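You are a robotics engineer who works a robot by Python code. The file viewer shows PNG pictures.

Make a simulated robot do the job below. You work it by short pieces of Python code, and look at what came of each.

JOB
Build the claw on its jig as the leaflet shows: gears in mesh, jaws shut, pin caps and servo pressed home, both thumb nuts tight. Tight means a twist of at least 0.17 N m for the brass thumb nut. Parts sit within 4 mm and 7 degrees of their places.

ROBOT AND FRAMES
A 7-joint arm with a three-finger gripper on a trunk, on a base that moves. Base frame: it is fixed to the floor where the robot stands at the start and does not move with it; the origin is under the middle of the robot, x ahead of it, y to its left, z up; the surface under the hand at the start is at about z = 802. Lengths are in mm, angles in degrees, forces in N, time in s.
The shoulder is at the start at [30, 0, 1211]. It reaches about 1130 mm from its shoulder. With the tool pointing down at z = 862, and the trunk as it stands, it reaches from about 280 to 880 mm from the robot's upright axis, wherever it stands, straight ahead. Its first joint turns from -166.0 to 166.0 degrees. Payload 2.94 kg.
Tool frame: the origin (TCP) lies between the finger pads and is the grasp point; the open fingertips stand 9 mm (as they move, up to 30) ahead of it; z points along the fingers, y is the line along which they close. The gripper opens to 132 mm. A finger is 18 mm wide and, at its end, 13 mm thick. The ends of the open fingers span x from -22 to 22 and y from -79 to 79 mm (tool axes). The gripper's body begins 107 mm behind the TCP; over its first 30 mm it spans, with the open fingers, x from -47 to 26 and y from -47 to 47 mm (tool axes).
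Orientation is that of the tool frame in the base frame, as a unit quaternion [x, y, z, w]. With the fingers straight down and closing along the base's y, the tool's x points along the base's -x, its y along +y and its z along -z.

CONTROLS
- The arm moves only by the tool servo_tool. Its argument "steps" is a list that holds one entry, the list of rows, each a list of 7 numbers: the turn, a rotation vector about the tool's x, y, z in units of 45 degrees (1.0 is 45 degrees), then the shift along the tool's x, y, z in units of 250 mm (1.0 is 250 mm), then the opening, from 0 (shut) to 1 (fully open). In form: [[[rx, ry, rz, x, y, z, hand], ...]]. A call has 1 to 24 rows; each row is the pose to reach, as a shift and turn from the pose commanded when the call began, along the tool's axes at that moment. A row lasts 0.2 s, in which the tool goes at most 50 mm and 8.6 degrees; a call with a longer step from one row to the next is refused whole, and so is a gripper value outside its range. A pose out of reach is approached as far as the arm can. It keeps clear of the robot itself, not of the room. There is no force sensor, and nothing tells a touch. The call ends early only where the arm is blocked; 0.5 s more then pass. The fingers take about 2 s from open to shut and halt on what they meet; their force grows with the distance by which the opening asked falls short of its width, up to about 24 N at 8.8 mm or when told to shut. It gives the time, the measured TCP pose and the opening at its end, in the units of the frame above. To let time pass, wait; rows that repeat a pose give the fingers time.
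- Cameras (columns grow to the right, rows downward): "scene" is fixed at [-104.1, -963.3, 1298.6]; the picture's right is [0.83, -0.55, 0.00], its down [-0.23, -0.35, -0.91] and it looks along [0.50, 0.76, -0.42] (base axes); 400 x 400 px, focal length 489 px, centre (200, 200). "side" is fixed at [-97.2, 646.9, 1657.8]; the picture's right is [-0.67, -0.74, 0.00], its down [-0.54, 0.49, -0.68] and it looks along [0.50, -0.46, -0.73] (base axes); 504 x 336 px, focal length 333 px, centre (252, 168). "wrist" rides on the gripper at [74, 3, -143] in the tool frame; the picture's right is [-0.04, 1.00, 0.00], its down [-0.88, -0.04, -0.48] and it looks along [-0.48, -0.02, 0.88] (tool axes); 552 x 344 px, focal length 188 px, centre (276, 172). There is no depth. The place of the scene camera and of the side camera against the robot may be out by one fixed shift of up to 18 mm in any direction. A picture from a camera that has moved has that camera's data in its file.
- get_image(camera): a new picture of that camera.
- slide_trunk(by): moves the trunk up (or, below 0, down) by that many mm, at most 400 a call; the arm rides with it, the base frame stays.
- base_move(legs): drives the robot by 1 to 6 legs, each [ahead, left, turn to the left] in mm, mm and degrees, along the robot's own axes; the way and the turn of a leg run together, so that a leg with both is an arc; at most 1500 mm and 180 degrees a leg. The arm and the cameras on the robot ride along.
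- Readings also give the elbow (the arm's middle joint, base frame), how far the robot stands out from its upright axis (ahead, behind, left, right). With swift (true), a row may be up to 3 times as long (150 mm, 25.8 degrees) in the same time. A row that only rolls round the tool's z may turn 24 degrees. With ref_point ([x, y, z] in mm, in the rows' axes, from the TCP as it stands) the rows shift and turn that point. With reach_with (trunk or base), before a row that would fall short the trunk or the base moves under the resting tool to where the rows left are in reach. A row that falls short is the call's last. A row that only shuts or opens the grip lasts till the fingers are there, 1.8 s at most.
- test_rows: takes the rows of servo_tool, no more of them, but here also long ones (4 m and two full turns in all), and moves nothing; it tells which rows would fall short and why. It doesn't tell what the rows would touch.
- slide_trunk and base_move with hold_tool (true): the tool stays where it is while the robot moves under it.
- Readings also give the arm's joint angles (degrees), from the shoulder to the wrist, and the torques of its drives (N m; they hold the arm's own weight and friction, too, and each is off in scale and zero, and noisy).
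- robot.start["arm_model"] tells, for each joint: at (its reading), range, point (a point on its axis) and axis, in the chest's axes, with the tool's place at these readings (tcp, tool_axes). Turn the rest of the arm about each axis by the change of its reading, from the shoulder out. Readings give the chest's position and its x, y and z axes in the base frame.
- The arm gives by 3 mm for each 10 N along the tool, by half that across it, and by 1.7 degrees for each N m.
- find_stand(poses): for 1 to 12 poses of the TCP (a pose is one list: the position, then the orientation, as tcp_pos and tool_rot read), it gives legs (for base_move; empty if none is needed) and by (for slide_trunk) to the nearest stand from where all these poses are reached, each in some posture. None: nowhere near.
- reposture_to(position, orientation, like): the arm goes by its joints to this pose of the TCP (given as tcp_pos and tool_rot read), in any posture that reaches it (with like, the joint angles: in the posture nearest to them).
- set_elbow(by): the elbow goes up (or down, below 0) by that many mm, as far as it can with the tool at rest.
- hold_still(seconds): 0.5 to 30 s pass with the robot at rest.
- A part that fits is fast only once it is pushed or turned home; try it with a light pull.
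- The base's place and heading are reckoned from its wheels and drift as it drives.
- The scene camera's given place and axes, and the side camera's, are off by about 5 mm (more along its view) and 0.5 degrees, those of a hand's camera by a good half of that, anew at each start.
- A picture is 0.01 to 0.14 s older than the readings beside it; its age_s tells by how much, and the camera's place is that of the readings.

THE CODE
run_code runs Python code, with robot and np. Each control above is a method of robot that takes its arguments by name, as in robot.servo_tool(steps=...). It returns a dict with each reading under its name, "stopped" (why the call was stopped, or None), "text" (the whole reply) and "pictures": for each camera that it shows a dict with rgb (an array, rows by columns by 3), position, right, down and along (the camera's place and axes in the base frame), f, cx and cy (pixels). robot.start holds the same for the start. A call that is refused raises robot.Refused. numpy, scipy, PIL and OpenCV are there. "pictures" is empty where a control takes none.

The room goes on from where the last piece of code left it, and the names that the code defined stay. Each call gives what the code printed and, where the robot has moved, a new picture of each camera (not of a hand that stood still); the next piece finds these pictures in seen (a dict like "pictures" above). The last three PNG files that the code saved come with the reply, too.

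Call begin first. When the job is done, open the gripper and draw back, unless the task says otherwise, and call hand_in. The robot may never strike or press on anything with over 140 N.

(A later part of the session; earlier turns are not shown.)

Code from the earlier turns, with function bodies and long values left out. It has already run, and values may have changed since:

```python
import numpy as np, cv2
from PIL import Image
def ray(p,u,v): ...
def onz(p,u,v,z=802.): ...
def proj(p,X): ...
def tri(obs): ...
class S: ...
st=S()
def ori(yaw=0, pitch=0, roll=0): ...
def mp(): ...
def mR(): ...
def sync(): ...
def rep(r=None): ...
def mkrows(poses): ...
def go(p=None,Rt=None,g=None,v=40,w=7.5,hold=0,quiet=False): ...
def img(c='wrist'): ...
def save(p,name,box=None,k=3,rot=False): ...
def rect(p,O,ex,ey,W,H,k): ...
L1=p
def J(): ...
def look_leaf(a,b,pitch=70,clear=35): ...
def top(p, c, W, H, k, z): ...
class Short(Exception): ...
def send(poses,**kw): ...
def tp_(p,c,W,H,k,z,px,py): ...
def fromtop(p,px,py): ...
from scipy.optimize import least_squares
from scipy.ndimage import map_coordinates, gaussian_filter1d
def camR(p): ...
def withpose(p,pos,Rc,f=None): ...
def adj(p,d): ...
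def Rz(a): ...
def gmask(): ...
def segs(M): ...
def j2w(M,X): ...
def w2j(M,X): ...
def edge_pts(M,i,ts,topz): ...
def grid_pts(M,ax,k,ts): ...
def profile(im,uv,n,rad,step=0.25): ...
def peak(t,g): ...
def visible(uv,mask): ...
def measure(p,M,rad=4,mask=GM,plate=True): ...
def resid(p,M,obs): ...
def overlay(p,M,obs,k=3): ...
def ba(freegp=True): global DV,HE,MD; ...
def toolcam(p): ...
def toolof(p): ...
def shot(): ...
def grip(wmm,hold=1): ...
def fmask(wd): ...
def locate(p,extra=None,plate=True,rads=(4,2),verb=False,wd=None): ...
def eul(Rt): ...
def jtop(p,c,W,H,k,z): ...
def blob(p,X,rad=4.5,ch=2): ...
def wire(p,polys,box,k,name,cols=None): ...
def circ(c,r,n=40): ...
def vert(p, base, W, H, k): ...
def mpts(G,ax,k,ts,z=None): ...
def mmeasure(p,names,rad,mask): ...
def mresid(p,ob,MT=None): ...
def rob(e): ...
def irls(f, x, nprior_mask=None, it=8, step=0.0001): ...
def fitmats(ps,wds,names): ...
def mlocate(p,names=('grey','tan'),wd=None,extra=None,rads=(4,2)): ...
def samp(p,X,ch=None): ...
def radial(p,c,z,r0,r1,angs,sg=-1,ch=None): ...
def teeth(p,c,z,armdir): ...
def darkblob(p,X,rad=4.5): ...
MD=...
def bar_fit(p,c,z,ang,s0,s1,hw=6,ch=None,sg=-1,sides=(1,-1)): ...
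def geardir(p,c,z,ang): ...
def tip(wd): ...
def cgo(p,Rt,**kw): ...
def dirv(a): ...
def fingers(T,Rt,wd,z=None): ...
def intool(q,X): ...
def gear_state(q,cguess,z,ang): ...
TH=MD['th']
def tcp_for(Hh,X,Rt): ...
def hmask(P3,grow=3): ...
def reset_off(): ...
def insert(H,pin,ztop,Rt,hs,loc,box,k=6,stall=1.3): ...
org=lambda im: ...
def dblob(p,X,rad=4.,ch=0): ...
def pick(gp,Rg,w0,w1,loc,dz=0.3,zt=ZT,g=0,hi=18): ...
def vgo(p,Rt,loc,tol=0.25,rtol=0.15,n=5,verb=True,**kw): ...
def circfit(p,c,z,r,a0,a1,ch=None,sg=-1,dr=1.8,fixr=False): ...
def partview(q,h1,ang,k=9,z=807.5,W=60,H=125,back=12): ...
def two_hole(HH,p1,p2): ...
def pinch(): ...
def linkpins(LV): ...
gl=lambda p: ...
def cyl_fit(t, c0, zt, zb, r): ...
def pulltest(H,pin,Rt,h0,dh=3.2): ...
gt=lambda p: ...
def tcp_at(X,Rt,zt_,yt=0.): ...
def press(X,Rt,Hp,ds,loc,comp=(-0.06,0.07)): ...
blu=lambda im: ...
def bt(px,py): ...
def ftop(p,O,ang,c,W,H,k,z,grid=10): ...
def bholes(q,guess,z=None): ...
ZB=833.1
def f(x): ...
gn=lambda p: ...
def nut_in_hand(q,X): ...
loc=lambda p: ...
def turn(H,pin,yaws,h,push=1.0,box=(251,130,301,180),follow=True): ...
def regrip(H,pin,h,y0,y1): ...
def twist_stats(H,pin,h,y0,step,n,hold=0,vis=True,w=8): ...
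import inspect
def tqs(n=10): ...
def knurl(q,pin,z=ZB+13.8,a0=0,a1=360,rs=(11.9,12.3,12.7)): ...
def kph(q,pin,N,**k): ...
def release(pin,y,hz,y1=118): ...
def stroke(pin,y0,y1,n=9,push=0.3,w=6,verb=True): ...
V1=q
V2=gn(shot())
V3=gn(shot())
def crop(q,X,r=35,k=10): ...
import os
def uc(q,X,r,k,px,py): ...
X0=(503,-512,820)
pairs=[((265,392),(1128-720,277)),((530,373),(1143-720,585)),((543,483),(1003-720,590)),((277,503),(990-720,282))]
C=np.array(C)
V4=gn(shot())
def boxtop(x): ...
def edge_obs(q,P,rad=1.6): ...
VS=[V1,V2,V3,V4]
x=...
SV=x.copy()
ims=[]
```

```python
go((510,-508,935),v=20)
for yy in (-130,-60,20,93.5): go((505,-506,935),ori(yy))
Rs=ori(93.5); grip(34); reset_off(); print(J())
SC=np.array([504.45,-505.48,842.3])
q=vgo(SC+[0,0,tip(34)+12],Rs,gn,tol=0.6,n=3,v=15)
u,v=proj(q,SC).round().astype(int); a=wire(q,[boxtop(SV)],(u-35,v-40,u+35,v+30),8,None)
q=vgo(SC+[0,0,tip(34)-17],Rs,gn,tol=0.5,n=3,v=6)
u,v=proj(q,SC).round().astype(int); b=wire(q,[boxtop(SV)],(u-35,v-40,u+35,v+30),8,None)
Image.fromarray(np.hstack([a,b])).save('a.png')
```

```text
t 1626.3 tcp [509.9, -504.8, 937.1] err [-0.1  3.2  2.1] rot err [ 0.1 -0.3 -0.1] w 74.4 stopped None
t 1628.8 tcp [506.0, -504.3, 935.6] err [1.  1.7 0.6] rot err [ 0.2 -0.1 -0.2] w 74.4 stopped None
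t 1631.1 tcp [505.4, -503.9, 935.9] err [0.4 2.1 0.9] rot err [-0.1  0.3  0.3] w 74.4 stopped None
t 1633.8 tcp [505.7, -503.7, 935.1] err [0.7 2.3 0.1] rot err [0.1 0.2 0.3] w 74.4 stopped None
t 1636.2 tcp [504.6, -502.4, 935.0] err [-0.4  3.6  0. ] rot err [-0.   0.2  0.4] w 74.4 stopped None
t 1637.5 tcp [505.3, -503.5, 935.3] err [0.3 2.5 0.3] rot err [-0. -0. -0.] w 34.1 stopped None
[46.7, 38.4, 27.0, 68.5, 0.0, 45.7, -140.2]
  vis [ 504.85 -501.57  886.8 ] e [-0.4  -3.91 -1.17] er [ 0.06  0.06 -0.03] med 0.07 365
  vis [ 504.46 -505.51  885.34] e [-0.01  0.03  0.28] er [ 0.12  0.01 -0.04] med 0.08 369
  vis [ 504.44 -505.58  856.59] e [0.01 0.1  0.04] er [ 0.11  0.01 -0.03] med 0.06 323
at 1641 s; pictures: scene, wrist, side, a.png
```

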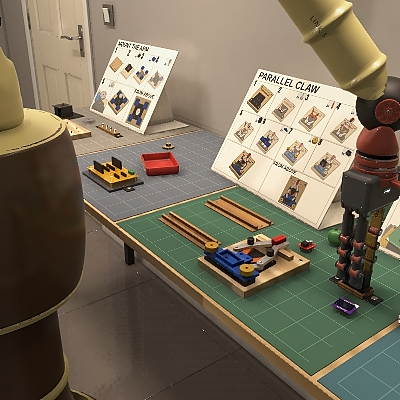

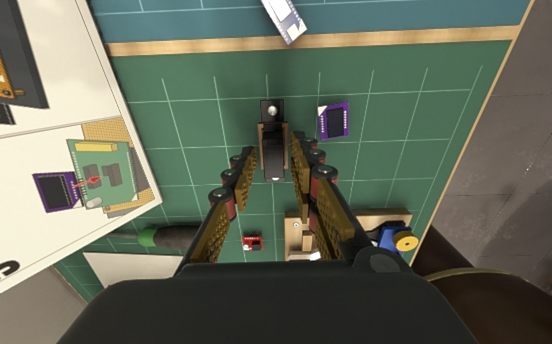

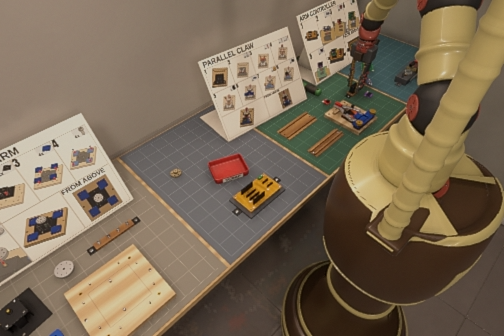

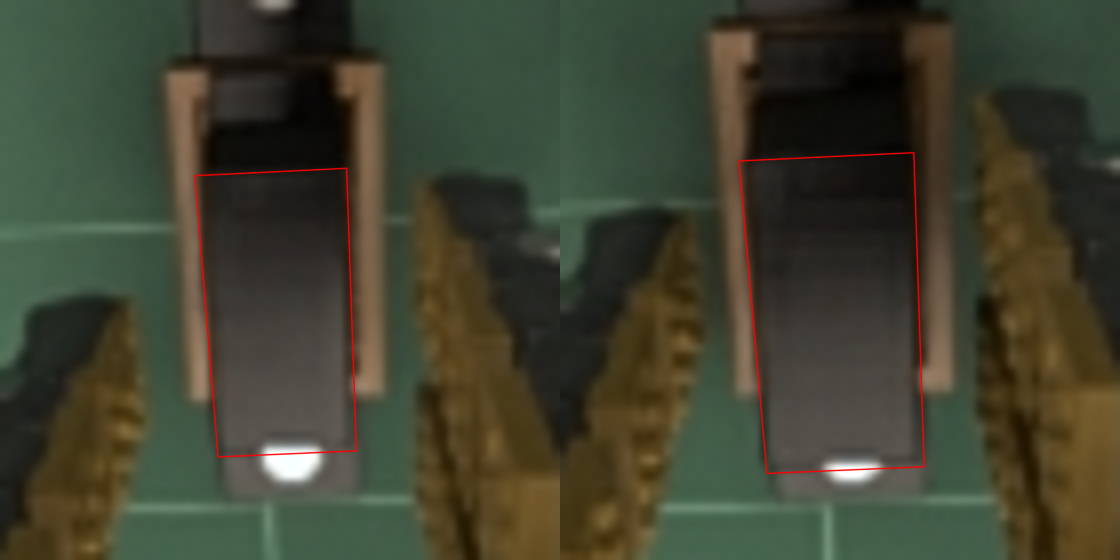

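```python
grip(0,3); qs=gn(shot()); print(qs['T'],eul(qs['Rt']),st.last['gripper_width'],st.last['joint torques'])
Hs=intool(qs,SC); print('servo top centre in tool',Hs)
box=(238,115,308,195)
def sv_wire(q,dz=(0,)):
    P=np.array([(sx*20,sy*9.75,0) for sx,sy in ((-1,-1),(-1,1),(1,1),(1,-1),(-1,-1))])
    return [q['T']+q['Rt'].apply(P+Hs+[0,0,d]) for d in dz]
ims=[wire(qs,sv_wire(qs),box,6,None)]
for dz in (4,10,30):
    go(st.p+[0,0,dz],v=4,hold=1); q=gn(shot()); print(q['T'],st.last['joint torques'][1:4]); ims.append(wire(q,sv_wire(q),box,6,None))
Image.fromarray(np.hstack(ims)).save('a.png')
sc=img('scene'); u,v=proj(sc,q['T']+[0,0,-35]).round().astype(int); save(sc,'b.png',box=(u-35,v-35,min(u+35,400),v+45),k=10)
```

```text
t 1643.0 tcp [504.5, -505.8, 856.0] err [0.4 2.8 0.3] rot err [ 0.1  0.1 -0. ] w 20.1 stopped None
[ 504.56 -505.87  856.53] [ 0.07  0.06 93.54] 20.1 [-0.47, -35.46, -23.31, -9.32, -0.07, 0.18, -0.11]
servo top centre in tool [-0.41  0.07 14.23]
t 1643.7 tcp [503.7, -505.7, 859.7] err [-0.4  2.9  0. ] rot err [ 0.1  0.1 -0. ] w 20.1 stopped None
[ 503.74 -505.65  860.26] [-35.39, -23.9, -9.62]
t 1644.6 tcp [504.8, -506.8, 870.9] err [0.7 1.8 1.2] rot err [-0.1  0.1 -0. ] w 20.1 stopped None
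[ 504.78 -506.4   870.87] [-33.96, -23.77, -9.47]
t 1646.9 tcp [505.1, -505.7, 899.9] err [1.  2.9 0.2] rot err [ 0.1  0.1 -0. ] w 20.1 stopped None
[ 505.06 -506.3   900.63] [-34.99, -23.62, -9.68]
at 1647 s; pictures: scene, wrist, side, a.png, b.png
```

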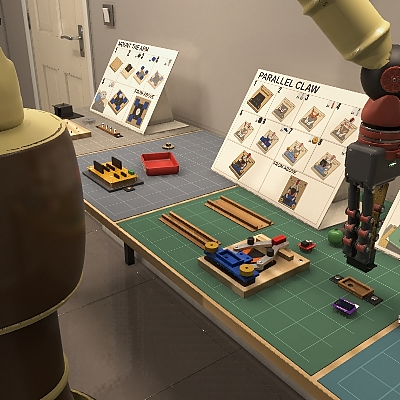

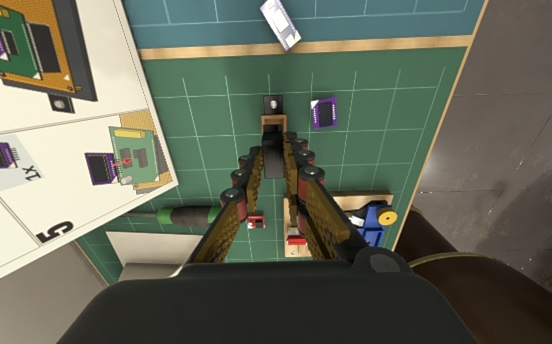

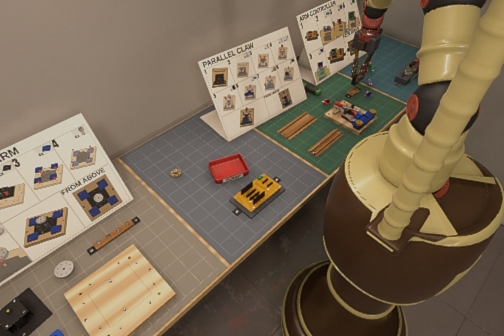

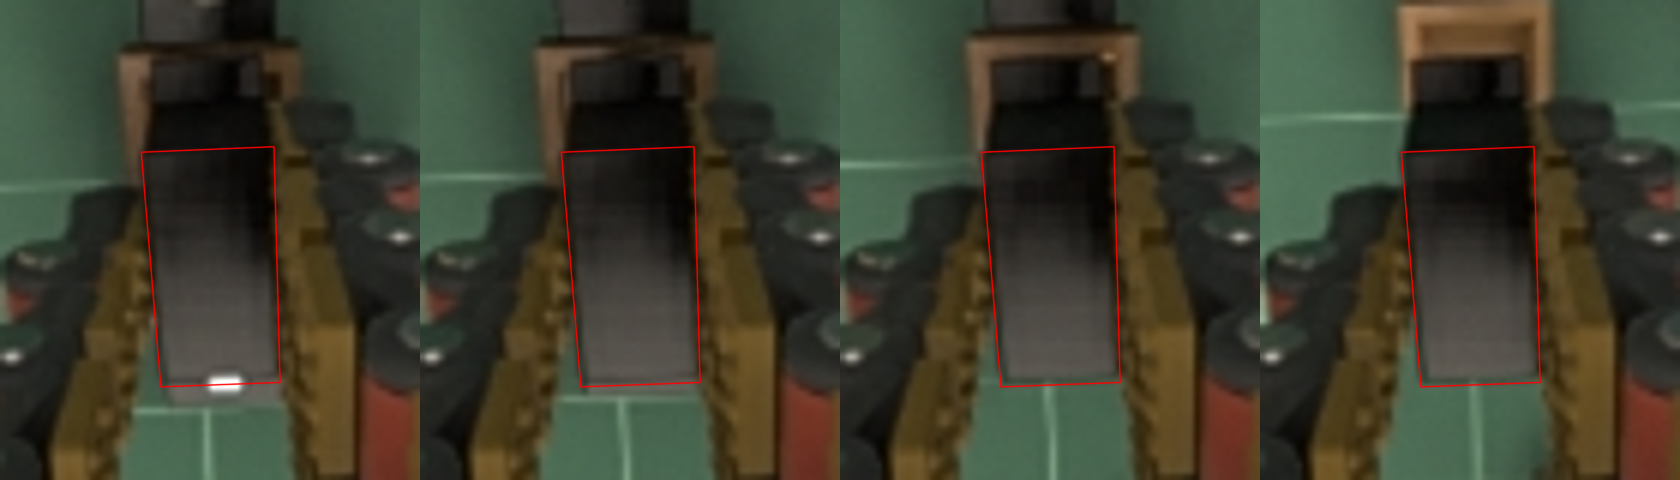

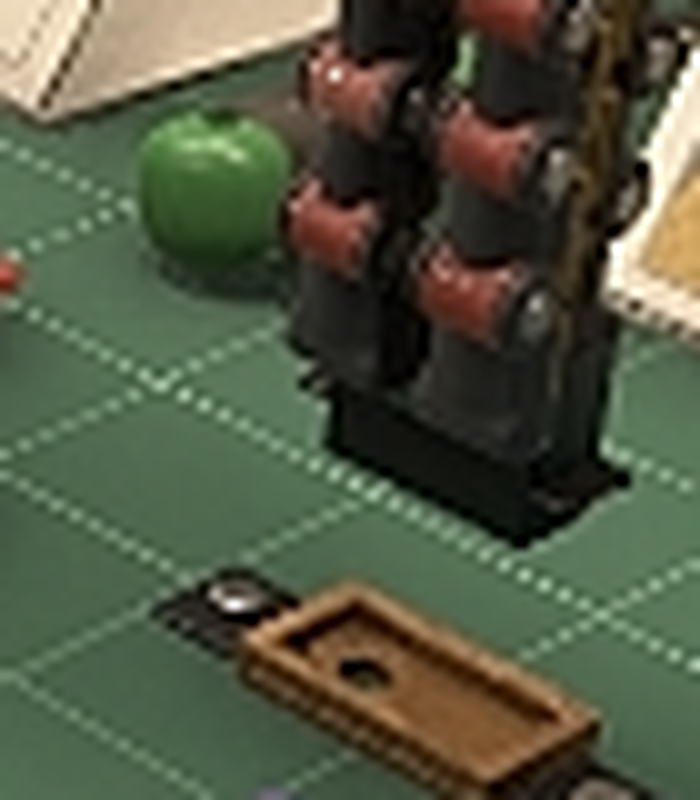

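```python
HM=hmask([np.array([(sx*30,sy*12,z) for sx in (-1,1) for sy in (-1,1) for z in (14,56)],float)])
go((505,-445,900),v=15,hold=1); W1=mlocate(shot(),('green','teal'),extra=HM) if False else gn(shot())
go((450,-450,900),v=15,hold=1); W2=gn(shot())
go((560,-450,905),v=15,hold=1); W3=gn(shot())
X0=(504.5,-505.5,806)
Image.fromarray(np.hstack([crop(q,X0,45,6) for q in (W1,W2,W3)])).save('a.png')
go((500,-450,915),v=15)
ims=[top(q,(504.5,-505.5),70,40,8,805) for q in (W1,W2,W3)]
Image.fromarray(np.vstack(ims)).save('b.png')
```

```text
t 1648.4 tcp [505.7, -443.3, 900.8] err [0.7 1.7 0.8] rot err [ 0.1  0.1 -0. ] w 20.1 stopped None
t 1649.7 tcp [451.2, -447.0, 900.1] err [1.2 3.  0.1] rot err [ 0.1  0.1 -0. ] w 20.1 stopped None
t 1652.1 tcp [559.2, -447.5, 905.6] err [-0.8  2.5  0.6] rot err [ 0.1  0.1 -0. ] w 20.1 stopped None
t 1653.7 tcp [500.3, -447.3, 916.6] err [0.3 2.7 1.6] rot err [ 0.1  0.1 -0. ] w 20.1 stopped None
at 1654 s; pictures: scene, wrist, side, a.png, b.png
```

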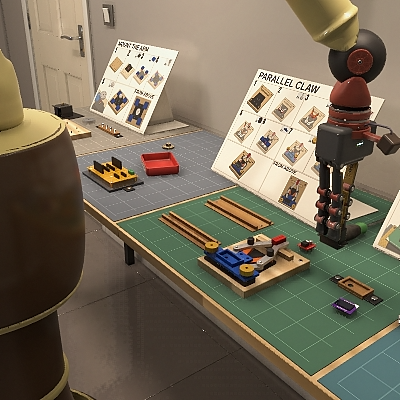

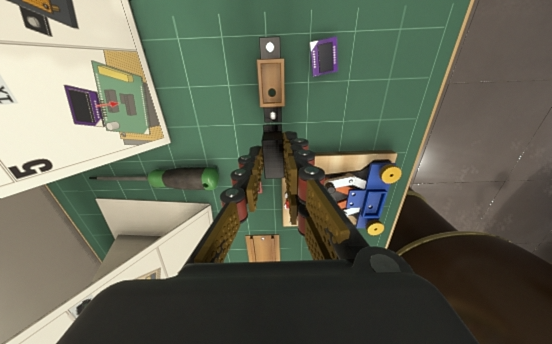

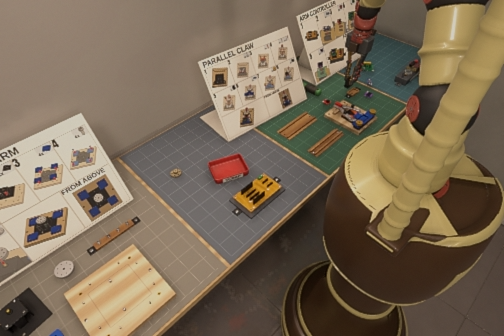

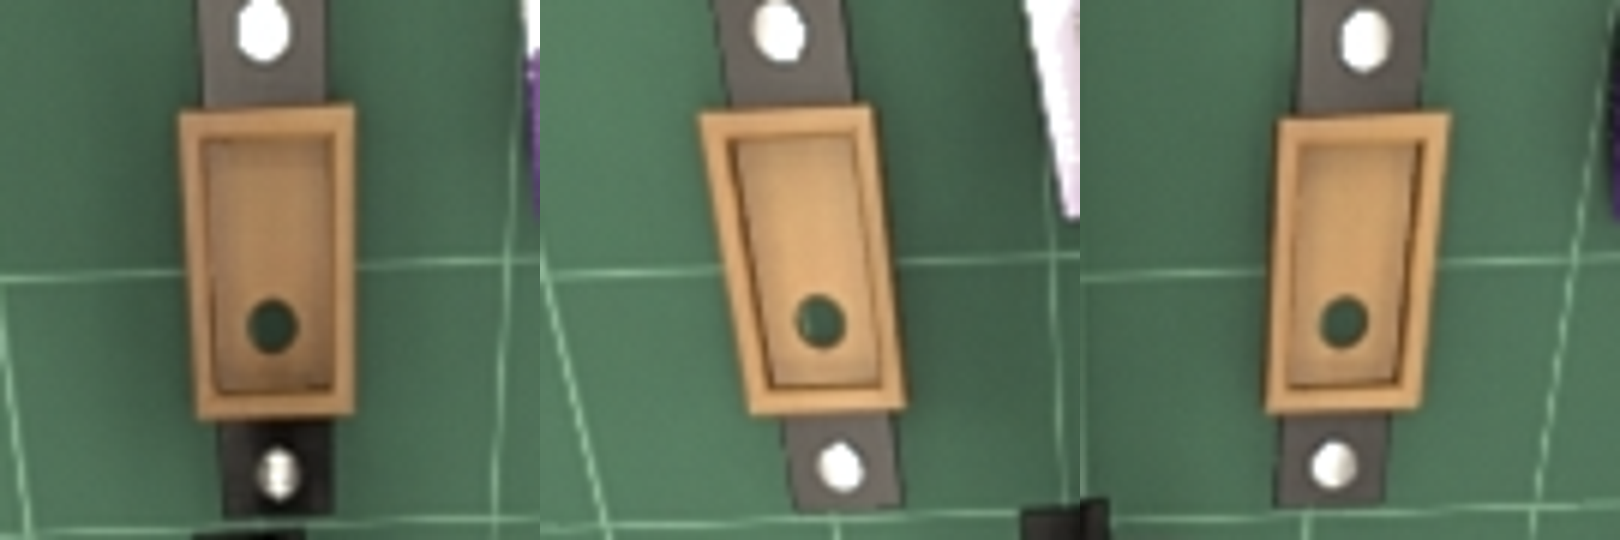

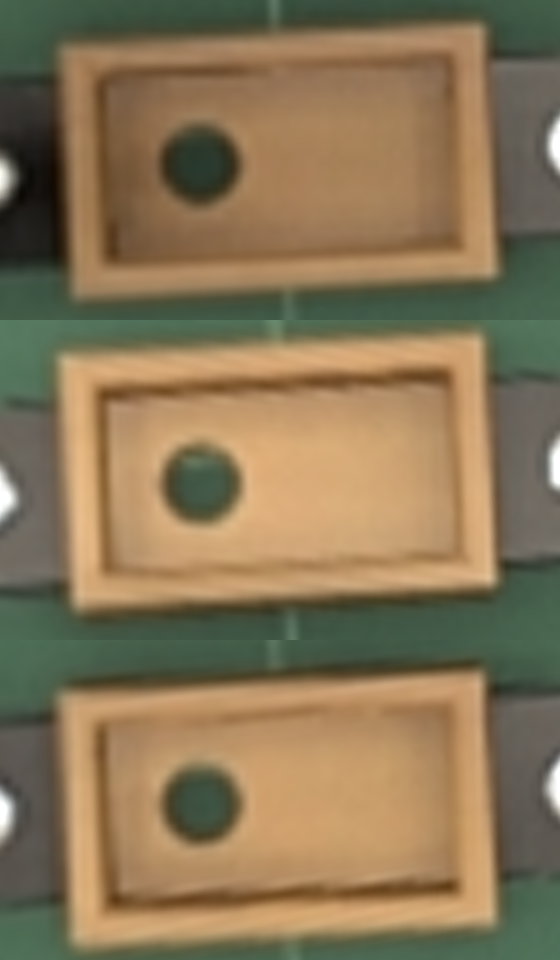

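```python
reset_off(); loc=lambda p:locate(p,HM)
Rs=ori(90+TH); PK=j2w(MD,[0.75,5,ZB]); print(PK)
go((430,-380,930),Rs,v=20)
PV=[]
for dx,dy in ((45,55),(0,55),(-30,55)):
    go(PK+[dx,dy,51.5+26],Rs,v=15,hold=1); q=loc(shot()); PV.append(q); print(q['T'],q['med'],q['n'],J())
ims=[jtop(q,(0.75,5),64,40,10,ZB+6.2) for q in PV]
for im in ims:
    for L,W in ((41.4,21.4),(46.8,26.6)):
        cv2.rectangle(im,(int(320-L*5),int(200-W*5)),(int(320+L*5),int(200+W*5)),(255,0,0),1)
ims2=[jtop(q,(0.75,5),64,40,10,ZB+6.2) for q in PV]
Image.fromarray(np.hstack([np.vstack(ims),np.vstack(ims2)])).save('a.png')
```

```text
[ 351.05 -348.52  833.1 ]
t 1655.5 tcp [431.2, -378.2, 930.3] err [1.2 1.8 0.3] rot err [0.2 0.4 0. ] w 20.1 stopped None
t 1657.5 tcp [396.0, -292.0, 911.2] err [-0.1  1.5  0.6] rot err [0.2 0.4 0. ] w 20.1 stopped None
[ 395.77 -291.09  911.44] 0.08953489713615422 361 [38.6, 13.7, 42.1, 100.7, -0.2, 23.8, -131.4]
t 1658.7 tcp [352.5, -290.4, 912.4] err [1.4 3.1 1.8] rot err [ 0.2  0.2 -0.2] w 20.1 stopped None
[ 351.73 -290.94  912.31] 0.08844533730031602 397 [42.2, 10.2, 43.6, 105.2, -0.3, 21.1, -134.9]
t 1659.6 tcp [323.9, -289.6, 911.9] err [2.8 3.9 1.3] rot err [ 0.1  0.4 -0.2] w 20.1 stopped None
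[ 323.35 -290.92  912.43] 0.07875101147615143 371 [44.8, 8.2, 44.6, 108.0, -0.4, 19.4, -137.4]
at 1660 s; pictures: scene, wrist, side, a.png
```

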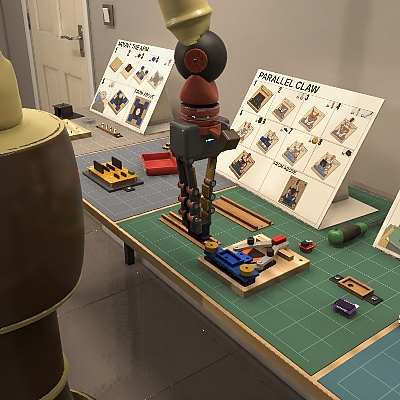

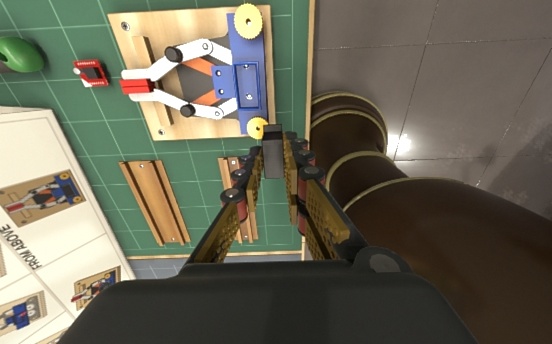

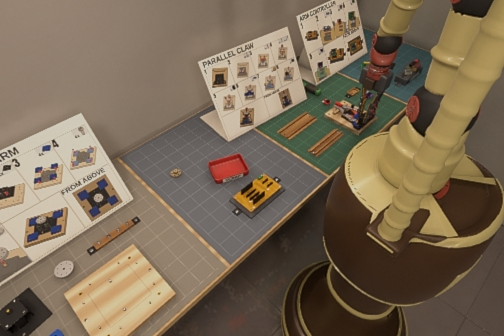

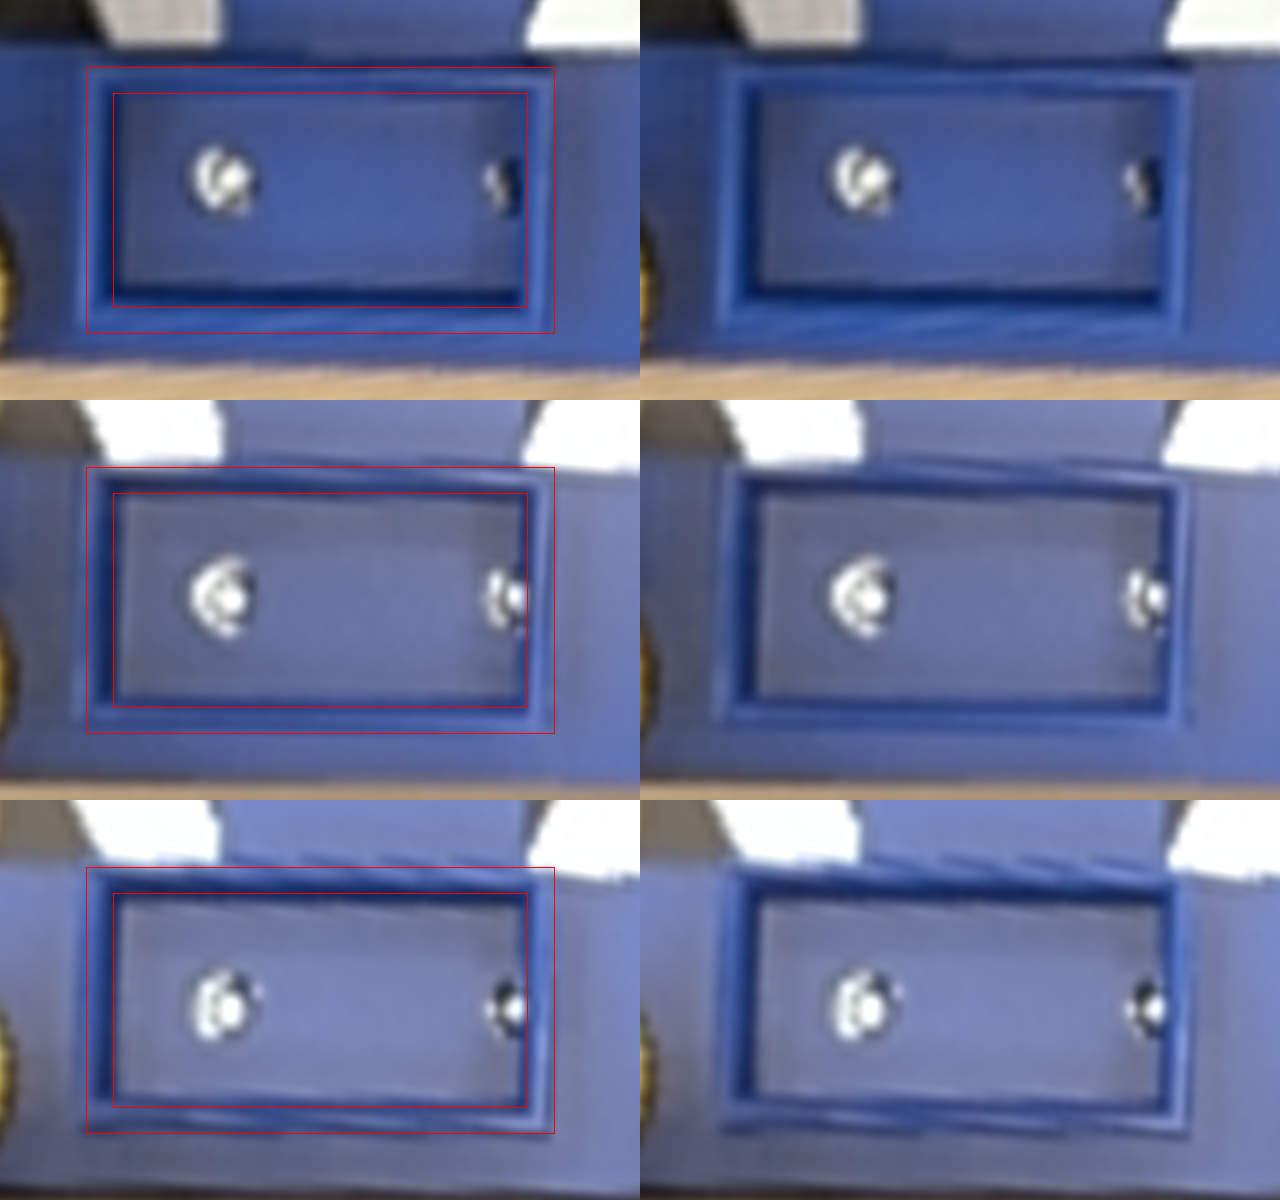

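```python
H=np.array([-0.35,0.25,51.5]); pk=j2w(MD,[1.0,5.6,0]); print(pk)
go(tcp_for(H,pk+[0,0,ZB+24],Rs),Rs,v=12)
q=vgo(tcp_for(H,pk+[0,0,ZB+14],Rs),Rs,loc,tol=0.4,n=4,v=5)
q=vgo(tcp_for(H,pk+[0,0,ZB+9.5],Rs),Rs,loc,tol=0.35,n=4,v=3)
q,ok=insert(H,pk,ZB,Rs,(7.5,6,4.5,3,1.5,0),loc,(244,105,304,190),k=4,stall=1.3)
```

```text
[ 351.27 -347.91    0.  ]
t 1661.9 tcp [352.8, -345.4, 910.3] err [1.3 2.8 1.7] rot err [-0.1  0.1 -0.1] w 20.1 stopped None
  vis [ 353.26 -345.82  900.23] e [-1.72 -2.42 -1.63] er [ 0.08 -0.16  0.09] med 0.05 403
  vis [ 352.04 -347.99  898.21] e [-0.5  -0.26  0.39] er [ 0.02 -0.14  0.08] med 0.07 337
  vis [ 351.5  -347.86  898.69] e [ 0.04 -0.39 -0.09] er [ 0.03 -0.14  0.07] med 0.05 337
  vis [ 351.53 -347.44  894.16] e [ 0.01 -0.8  -0.06] er [ 0.05 -0.18  0.08] med 0.05 335
  vis [ 351.51 -348.23  894.4 ] e [ 0.03 -0.02 -0.3 ] er [ 0.03 -0.16  0.08] med 0.06 335
7.5 hole-pin [-0.05 -0.39  7.77] eul [ 0.16  0.01 93.  ] [-23.96, -19.59, -5.9] 20.1 med 0.06
6 hole-pin [-0.58 -0.17  6.63] eul [ 0.15  0.   92.96] [-22.41, -18.65, -5.73] 20.1 med 0.06
4.5 hole-pin [-0.44 -0.13  4.34] eul [ 0.13 -0.1  92.98] [-24.23, -18.9, -5.97] 20.1 med 0.06
3 hole-pin [-0.42 -0.17  3.65] eul [ 0.15 -0.11 92.97] [-22.81, -19.96, -6.79] 20.1 med 0.05
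1.5 hole-pin [-0.36 -0.17  1.7 ] eul [ 0.15 -0.11 92.97] [-23.88, -20.03, -6.55] 20.1 med 0.06
0 hole-pin [-0.31 -0.14 -0.02] eul [ 0.17 -0.1  92.96] [-24.86, -20.25, -6.44] 20.1 med 0.05
at 1671 s; pictures: scene, wrist, side, a.png
```

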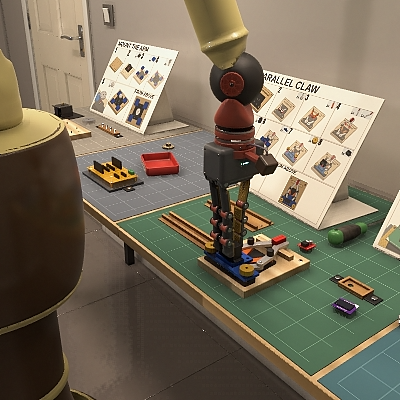

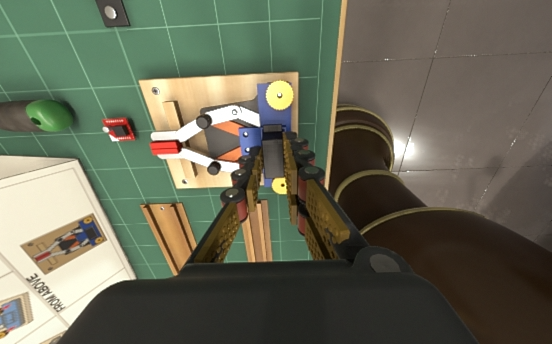

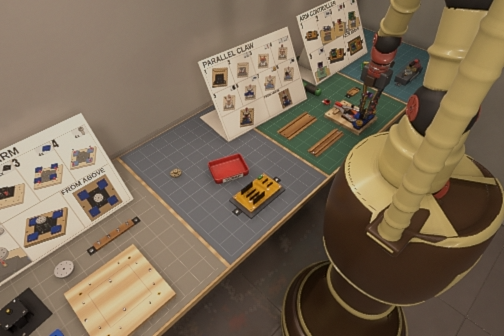

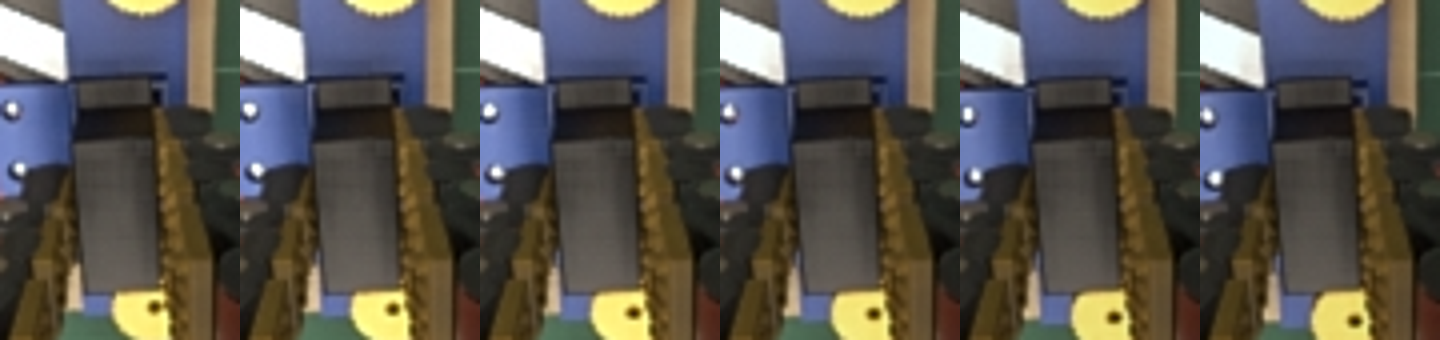

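```python
q,ok=insert(H,pk,ZB,Rs,(-1,-2,-3,-4.5,-6,-7.5),loc,(244,105,304,190),k=4,stall=5.0)
```

```text
-1 hole-pin [-0.25  0.12  0.05] eul [ 0.23 -0.04 92.95] [-23.38, -19.75, -6.82] 20.1 med 0.05
-2 hole-pin [-0.25  0.12  0.06] eul [ 0.24 -0.05 92.95] [-22.17, -18.53, -6.7] 20.1 med 0.05
-3 hole-pin [-0.24  0.12  0.04] eul [ 0.25 -0.06 92.95] [-20.93, -18.09, -6.5] 20.1 med 0.05
-4.5 hole-pin [-0.23  0.11  0.07] eul [ 0.26 -0.07 92.96] [-19.43, -16.58, -6.51] 20.1 med 0.05
-6 hole-pin [-0.24  0.11  0.04] eul [ 0.27 -0.06 92.96] [-18.73, -15.74, -6.23] 20.1 med 0.05
stall
at 1674 s; pictures: scene, wrist, side, a.png
```

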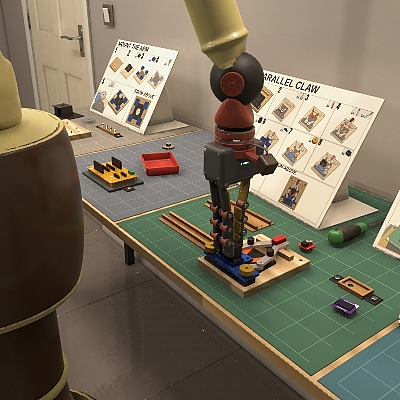

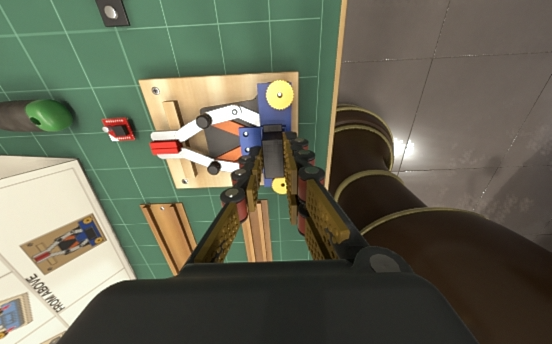

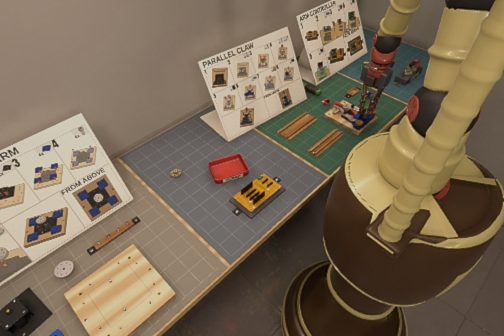

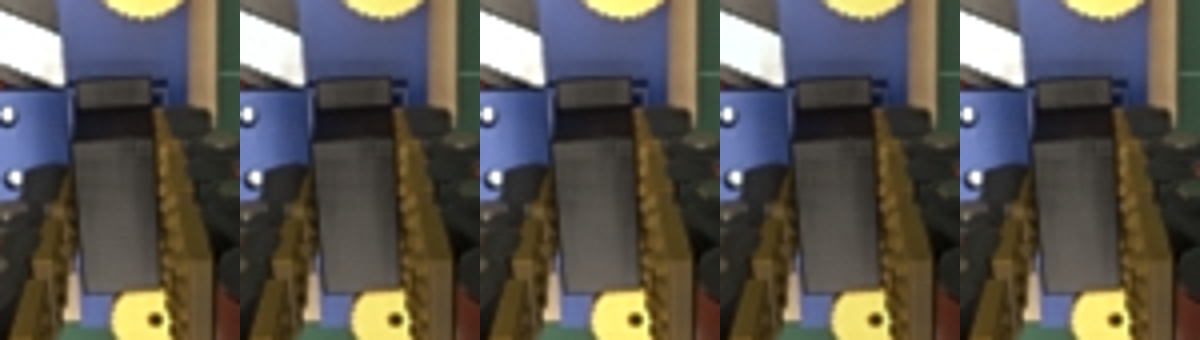

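```python
cgo(tcp_for(H,pk+[-0.25,0.1,ZB-0.5],Rs),Rs,v=2.5); grip(32,3); qa=loc(shot())
go(st.p+[0,0,32],v=6); qb=loc(shot()); grip(0,3)
ST=pk+[-0.25,0.1,ZB+37.35]; Hp=np.array([0,0,tip(0)]); print(tip(0))
press(ST,Rs,Hp,(1,-0.0,2,5,8,11,14,17,11,5,2),loc)
```

```text
t 1676.7 tcp [351.0, -348.0, 883.8] err [1.4 2.9 0.8] rot err [ 0.1  0.2 -0.1] w 31.9 stopped None
t 1678.4 tcp [352.2, -350.4, 915.5] err [2.6 0.5 0.5] rot err [ 0.1  0.2 -0.1] w 31.9 stopped None
t 1679.9 tcp [352.4, -350.9, 915.7] err [ 2.8 -0.   0.7] rot err [0.2 0.2 0. ] w 0.0 stopped None
26.84397702776603
1 [-0.63  0.64 -0.14] [ 0.34 -0.15 92.96] [-21.76, -18.41, -6.16] 0.0
-0.0 [-0.51  0.07 -0.  ] [ 0.34 -0.17 92.96] [-23.8, -18.59, -6.09] 0.0
2 [-0.27  0.43  0.03] [ 0.3  -0.06 92.95] [-21.28, -16.87, -5.04] 0.0
5 [-0.25  0.4   0.01] [ 0.29 -0.09 92.96] [-17.82, -15.48, -4.99] 0.0
8 [-0.28  0.4  -0.09] [ 0.24 -0.04 92.96] [-15.21, -11.61, -2.9] 0.0
11 [-0.27  0.4  -0.15] [ 0.25 -0.01 92.96] [-11.1, -10.41, -2.19] 0.0
14 [-0.23  0.41 -0.09] [ 0.31  0.   92.96] [-9.11, -7.89, -1.83] 0.0
17 [-0.26  0.39 -0.23] [ 0.27  0.02 92.96] [-6.78, -5.77, -0.83] 0.0
11 [-0.23  0.4  -0.06] [ 0.31 -0.02 92.95] [-12.35, -9.97, -2.76] 0.0
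5 [-0.23  0.4   0.02] [ 0.33 -0.09 92.95] [-18.1, -15.52, -4.61] 0.0
2 [-0.26  0.4   0.01] [ 0.29 -0.09 92.95] [-22.15, -17.4, -5.24] 0.0
at 1693 s; pictures: scene, wrist, side
```

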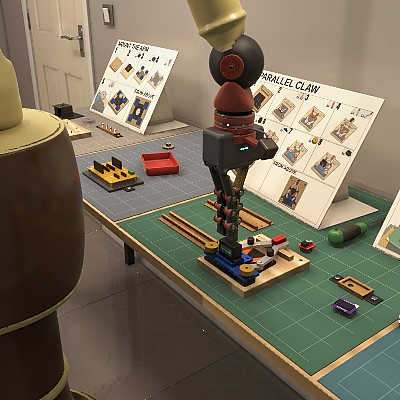

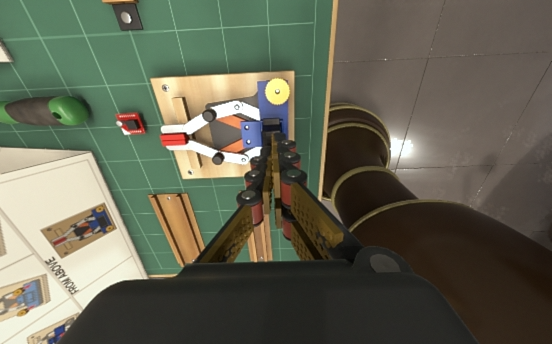

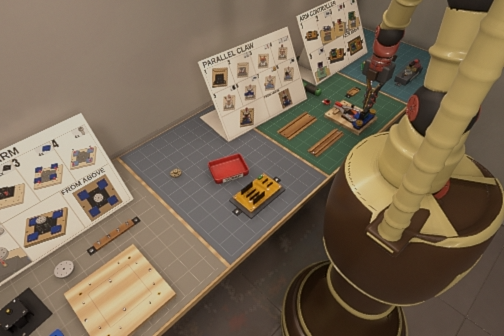

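```python
go(st.p+[0,0,6],v=5); grip(32,3)
q=vgo(tcp_for(H,pk+[-0.25,0.1,ZB],Rs),Rs,loc,tol=0.4,n=4,v=6)
grip(0,3); q=loc(shot()); e0=q['T']+q['Rt'].apply(H)-pk-[0,0,ZB]; print(e0,st.last['joint torques'][1:4],st.last['gripper_width'])
ims=[wire(q,[],(244,105,304,190),4,None)]
for d in (1,2,3,0):
    cgo(tcp_for(H,pk+[-0.25,0.1,ZB+d],Rs),Rs,v=2); q=loc(shot()); e=q['T']+q['Rt'].apply(H)-pk-[0,0,ZB]
    print(d,e,st.last['joint torques'][1:4]); ims.append(wire(q,[],(244,105,304,190),4,None))
Image.fromarray(np.hstack(ims)).save('a.png')
```

```text
t 1693.4 tcp [350.4, -348.4, 915.4] err [1.4 1.4 1.1] rot err [ 0.1  0.2 -0.2] w 0.0 stopped None
t 1695.2 tcp [350.5, -348.7, 915.5] err [1.5 1.1 1.2] rot err [ 0.2  0.3 -0.2] w 31.7 stopped None
  vis [ 351.27 -347.48  884.37] e [ 0.02 -0.66  0.23] er [-0.18 -0.37  0.12] med 0.06 327
  vis [ 351.1  -348.49  884.64] e [ 0.19  0.35 -0.04] er [-0.21 -0.38  0.12] med 0.06 333
t 1699.7 tcp [351.5, -347.9, 884.1] err [2.2 2.7 0.3] rot err [-0.2 -0.2 -0.1] w 19.4 stopped None
[-0.16  0.24  0.45] [-22.83, -18.24, -4.79] 19.4
1 [-0.15  0.24  0.46] [-25.06, -19.18, -4.96]
2 [-0.16  0.25  0.46] [-23.98, -19.11, -5.14]
3 [-0.17  0.24  0.39] [-25.03, -19.5, -4.47]
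0 [-0.16  0.24  0.45] [-22.39, -18.76, -4.85]
at 1703 s; pictures: scene, wrist, side, a.png
```

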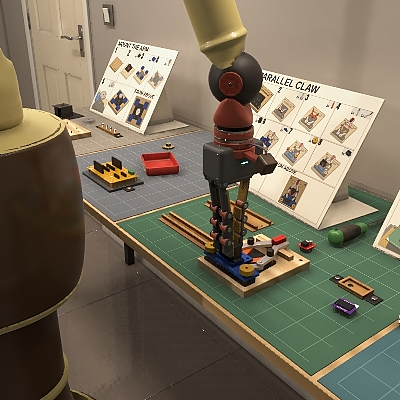

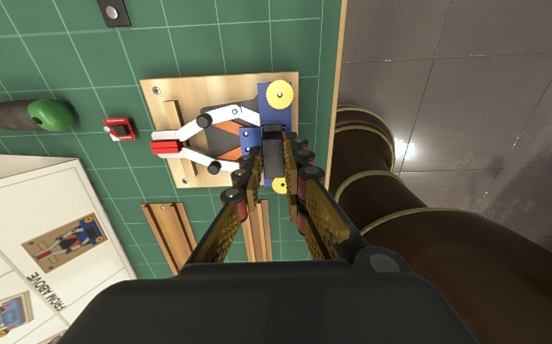

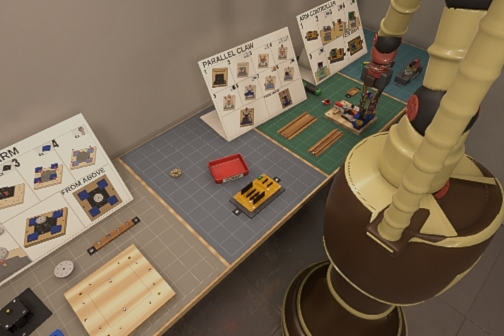

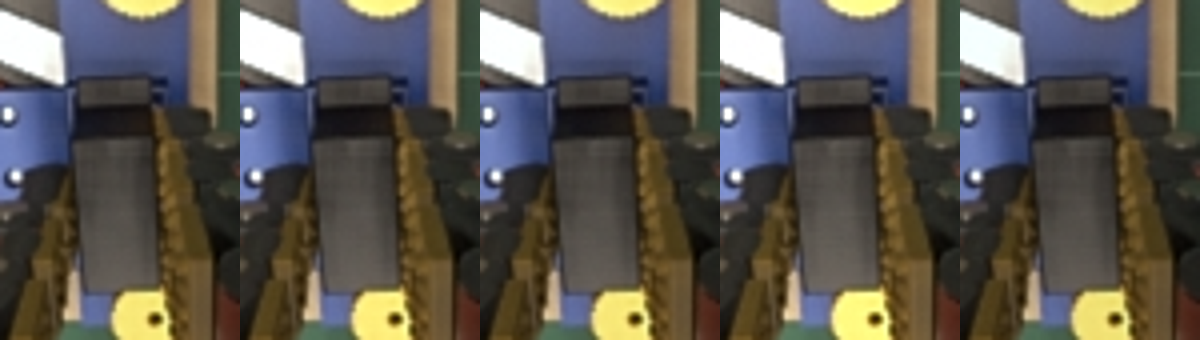

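```python
grip(32,3); go(st.p+[0,0,45],v=8); reset_off(); loc=lambda p:locate(p)
go(j2w(MD,[80,0,935]),ori(50)); grip(48); go(j2w(MD,[124,0,930]),ori(TH))
q=vgo(j2w(MD,[150,0,890]),ori(TH),loc,tol=0.8,n=2,v=10); F1=q
a=jtop(q,(112,0),50,56,14,845)
Image.fromarray(a).save('a.png'); save(q,'b.png',box=(206,20,346,180),k=6)
```

```text
t 1704.1 tcp [349.3, -346.4, 884.2] err [-0.   4.2  0.4] rot err [-0.1 -0.1 -0.1] w 31.8 stopped None
t 1705.7 tcp [350.6, -347.7, 929.6] err [1.3 2.9 0.8] rot err [-0.1 -0.1 -0.1] w 31.8 stopped None
t 1707.5 tcp [431.5, -345.5, 935.6] err [1.  3.8 0.6] rot err [0.3 0.1 0.1] w 31.8 stopped None
t 1708.5 tcp [431.8, -346.9, 935.5] err [1.3 2.4 0.5] rot err [0.4 0.2 0.1] w 48.1 stopped None
t 1710.5 tcp [474.9, -344.4, 930.1] err [0.5 2.5 0.1] rot err [-0.2 -0.  -0.1] w 48.1 stopped None
  vis [ 501.51 -342.18  890.73] e [-1.15 -3.32 -0.73] er [ 0.26 -0.06  0.08] med 0.07 432
  vis [ 500.08 -345.69  889.9 ] e [0.28 0.19 0.1 ] er [ 0.25 -0.01  0.1 ] med 0.07 417
at 1713 s; pictures: scene, wrist, side, a.png, b.png
```

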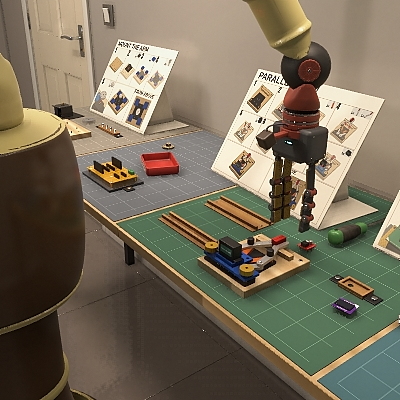

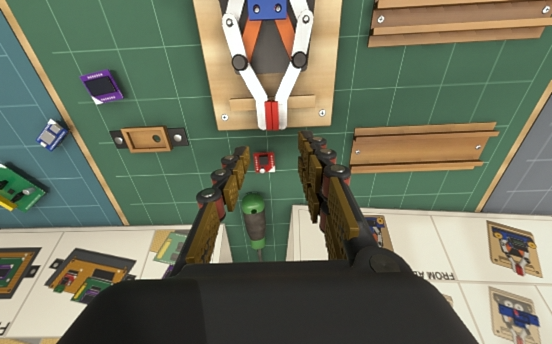

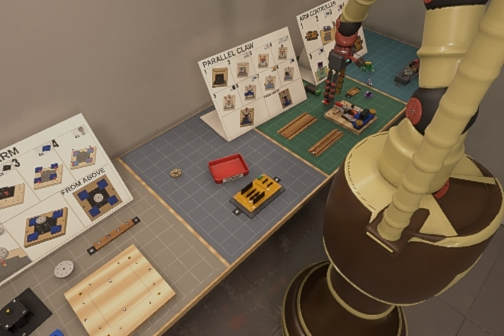

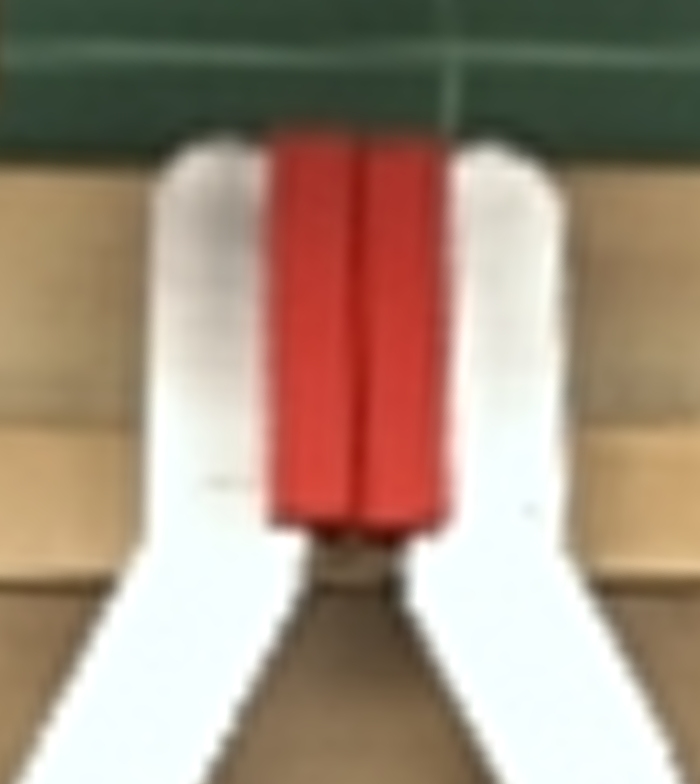

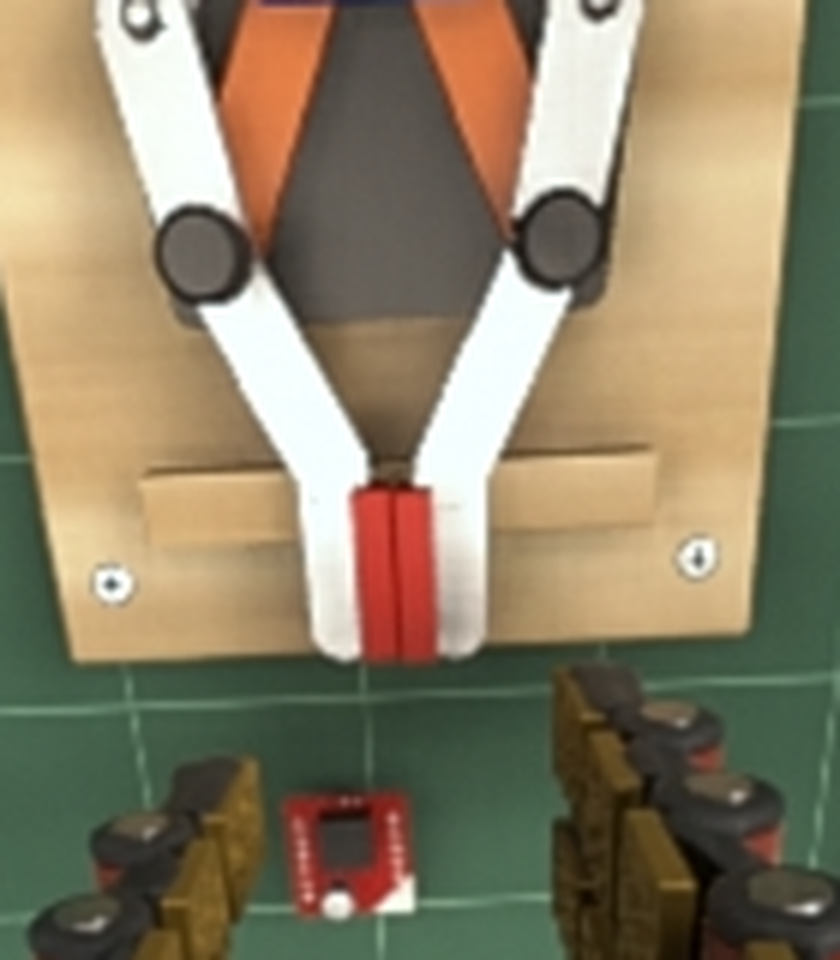

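```python
def seam(q):
    a=jtop(q,(117,0),30,20,10,845).astype(float); g=(a@[.3,.59,.11]).mean(0)
    c=100+g[100:200].argmin(); base=np.median(np.r_[g[c-45:c-20],g[c+20:c+45]])
    gap=((base-g[c-20:c+21]).sum()/10)/(base*0.6)
    gg=np.gradient(g); l=gg[50:130].argmin()+50; r=gg[180:260].argmax()+180
    return 'seam y %.1f gap~%.2f pads span %.1f'%((150-c)/10,gap,(r-l)/10)
print(seam(F1))
cgo(j2w(MD,[124,0,885]),ori(TH),v=10)
pinch()
q=vgo(j2w(MD,[150,0,890]),ori(TH),loc,tol=0.8,n=2,v=10,verb=False); print(seam(q))
Image.fromarray(np.hstack([jtop(p_,(112,0),50,56,12,845) for p_ in (F1,q)])).save('b.png')
```

```text
seam y -0.6 gap~0.75 pads span 13.2
  vis [ 474.47 -347.23  859.92] e [-0.09  0.54  0.06] er [ 0.25 -0.02  0.08] med 0.07 391
  vis [ 474.98 -346.63  860.24] e [-0.59 -0.06 -0.25] er [ 0.27 -0.02  0.07] med 0.06 389
  vis [ 474.17 -346.46  860.44] e [ 0.22 -0.24 -0.46] er [0.27 0.01 0.08] med 0.06 391
t 1718.4 tcp [474.0, -348.5, 859.4] err [1.  0.5 0.1] rot err [-0.2  0.1 -0.1] w 36.1 stopped None
t 1719.4 tcp [474.4, -346.0, 860.5] err [1.4 3.  1.2] rot err [-0.1  0.2 -0.2] w 31.9 stopped None
t 1720.4 tcp [475.1, -347.6, 860.8] err [2.1 1.4 1.5] rot err [ 0.1  0.3 -0.2] w 31.5 stopped None
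t 1721.7 tcp [475.2, -347.2, 860.6] err [2.2 1.8 1.3] rot err [ 0.1  0.3 -0.2] w 43.8 stopped None
t 1723.2 tcp [474.3, -346.1, 883.5] err [ 1.3  2.9 -0.8] rot err [ 0.1  0.3 -0.2] w 43.8 stopped None
seam y 0.1 gap~0.68 pads span 13.1
at 1724 s; pictures: scene, wrist, side, a.png, b.png
```

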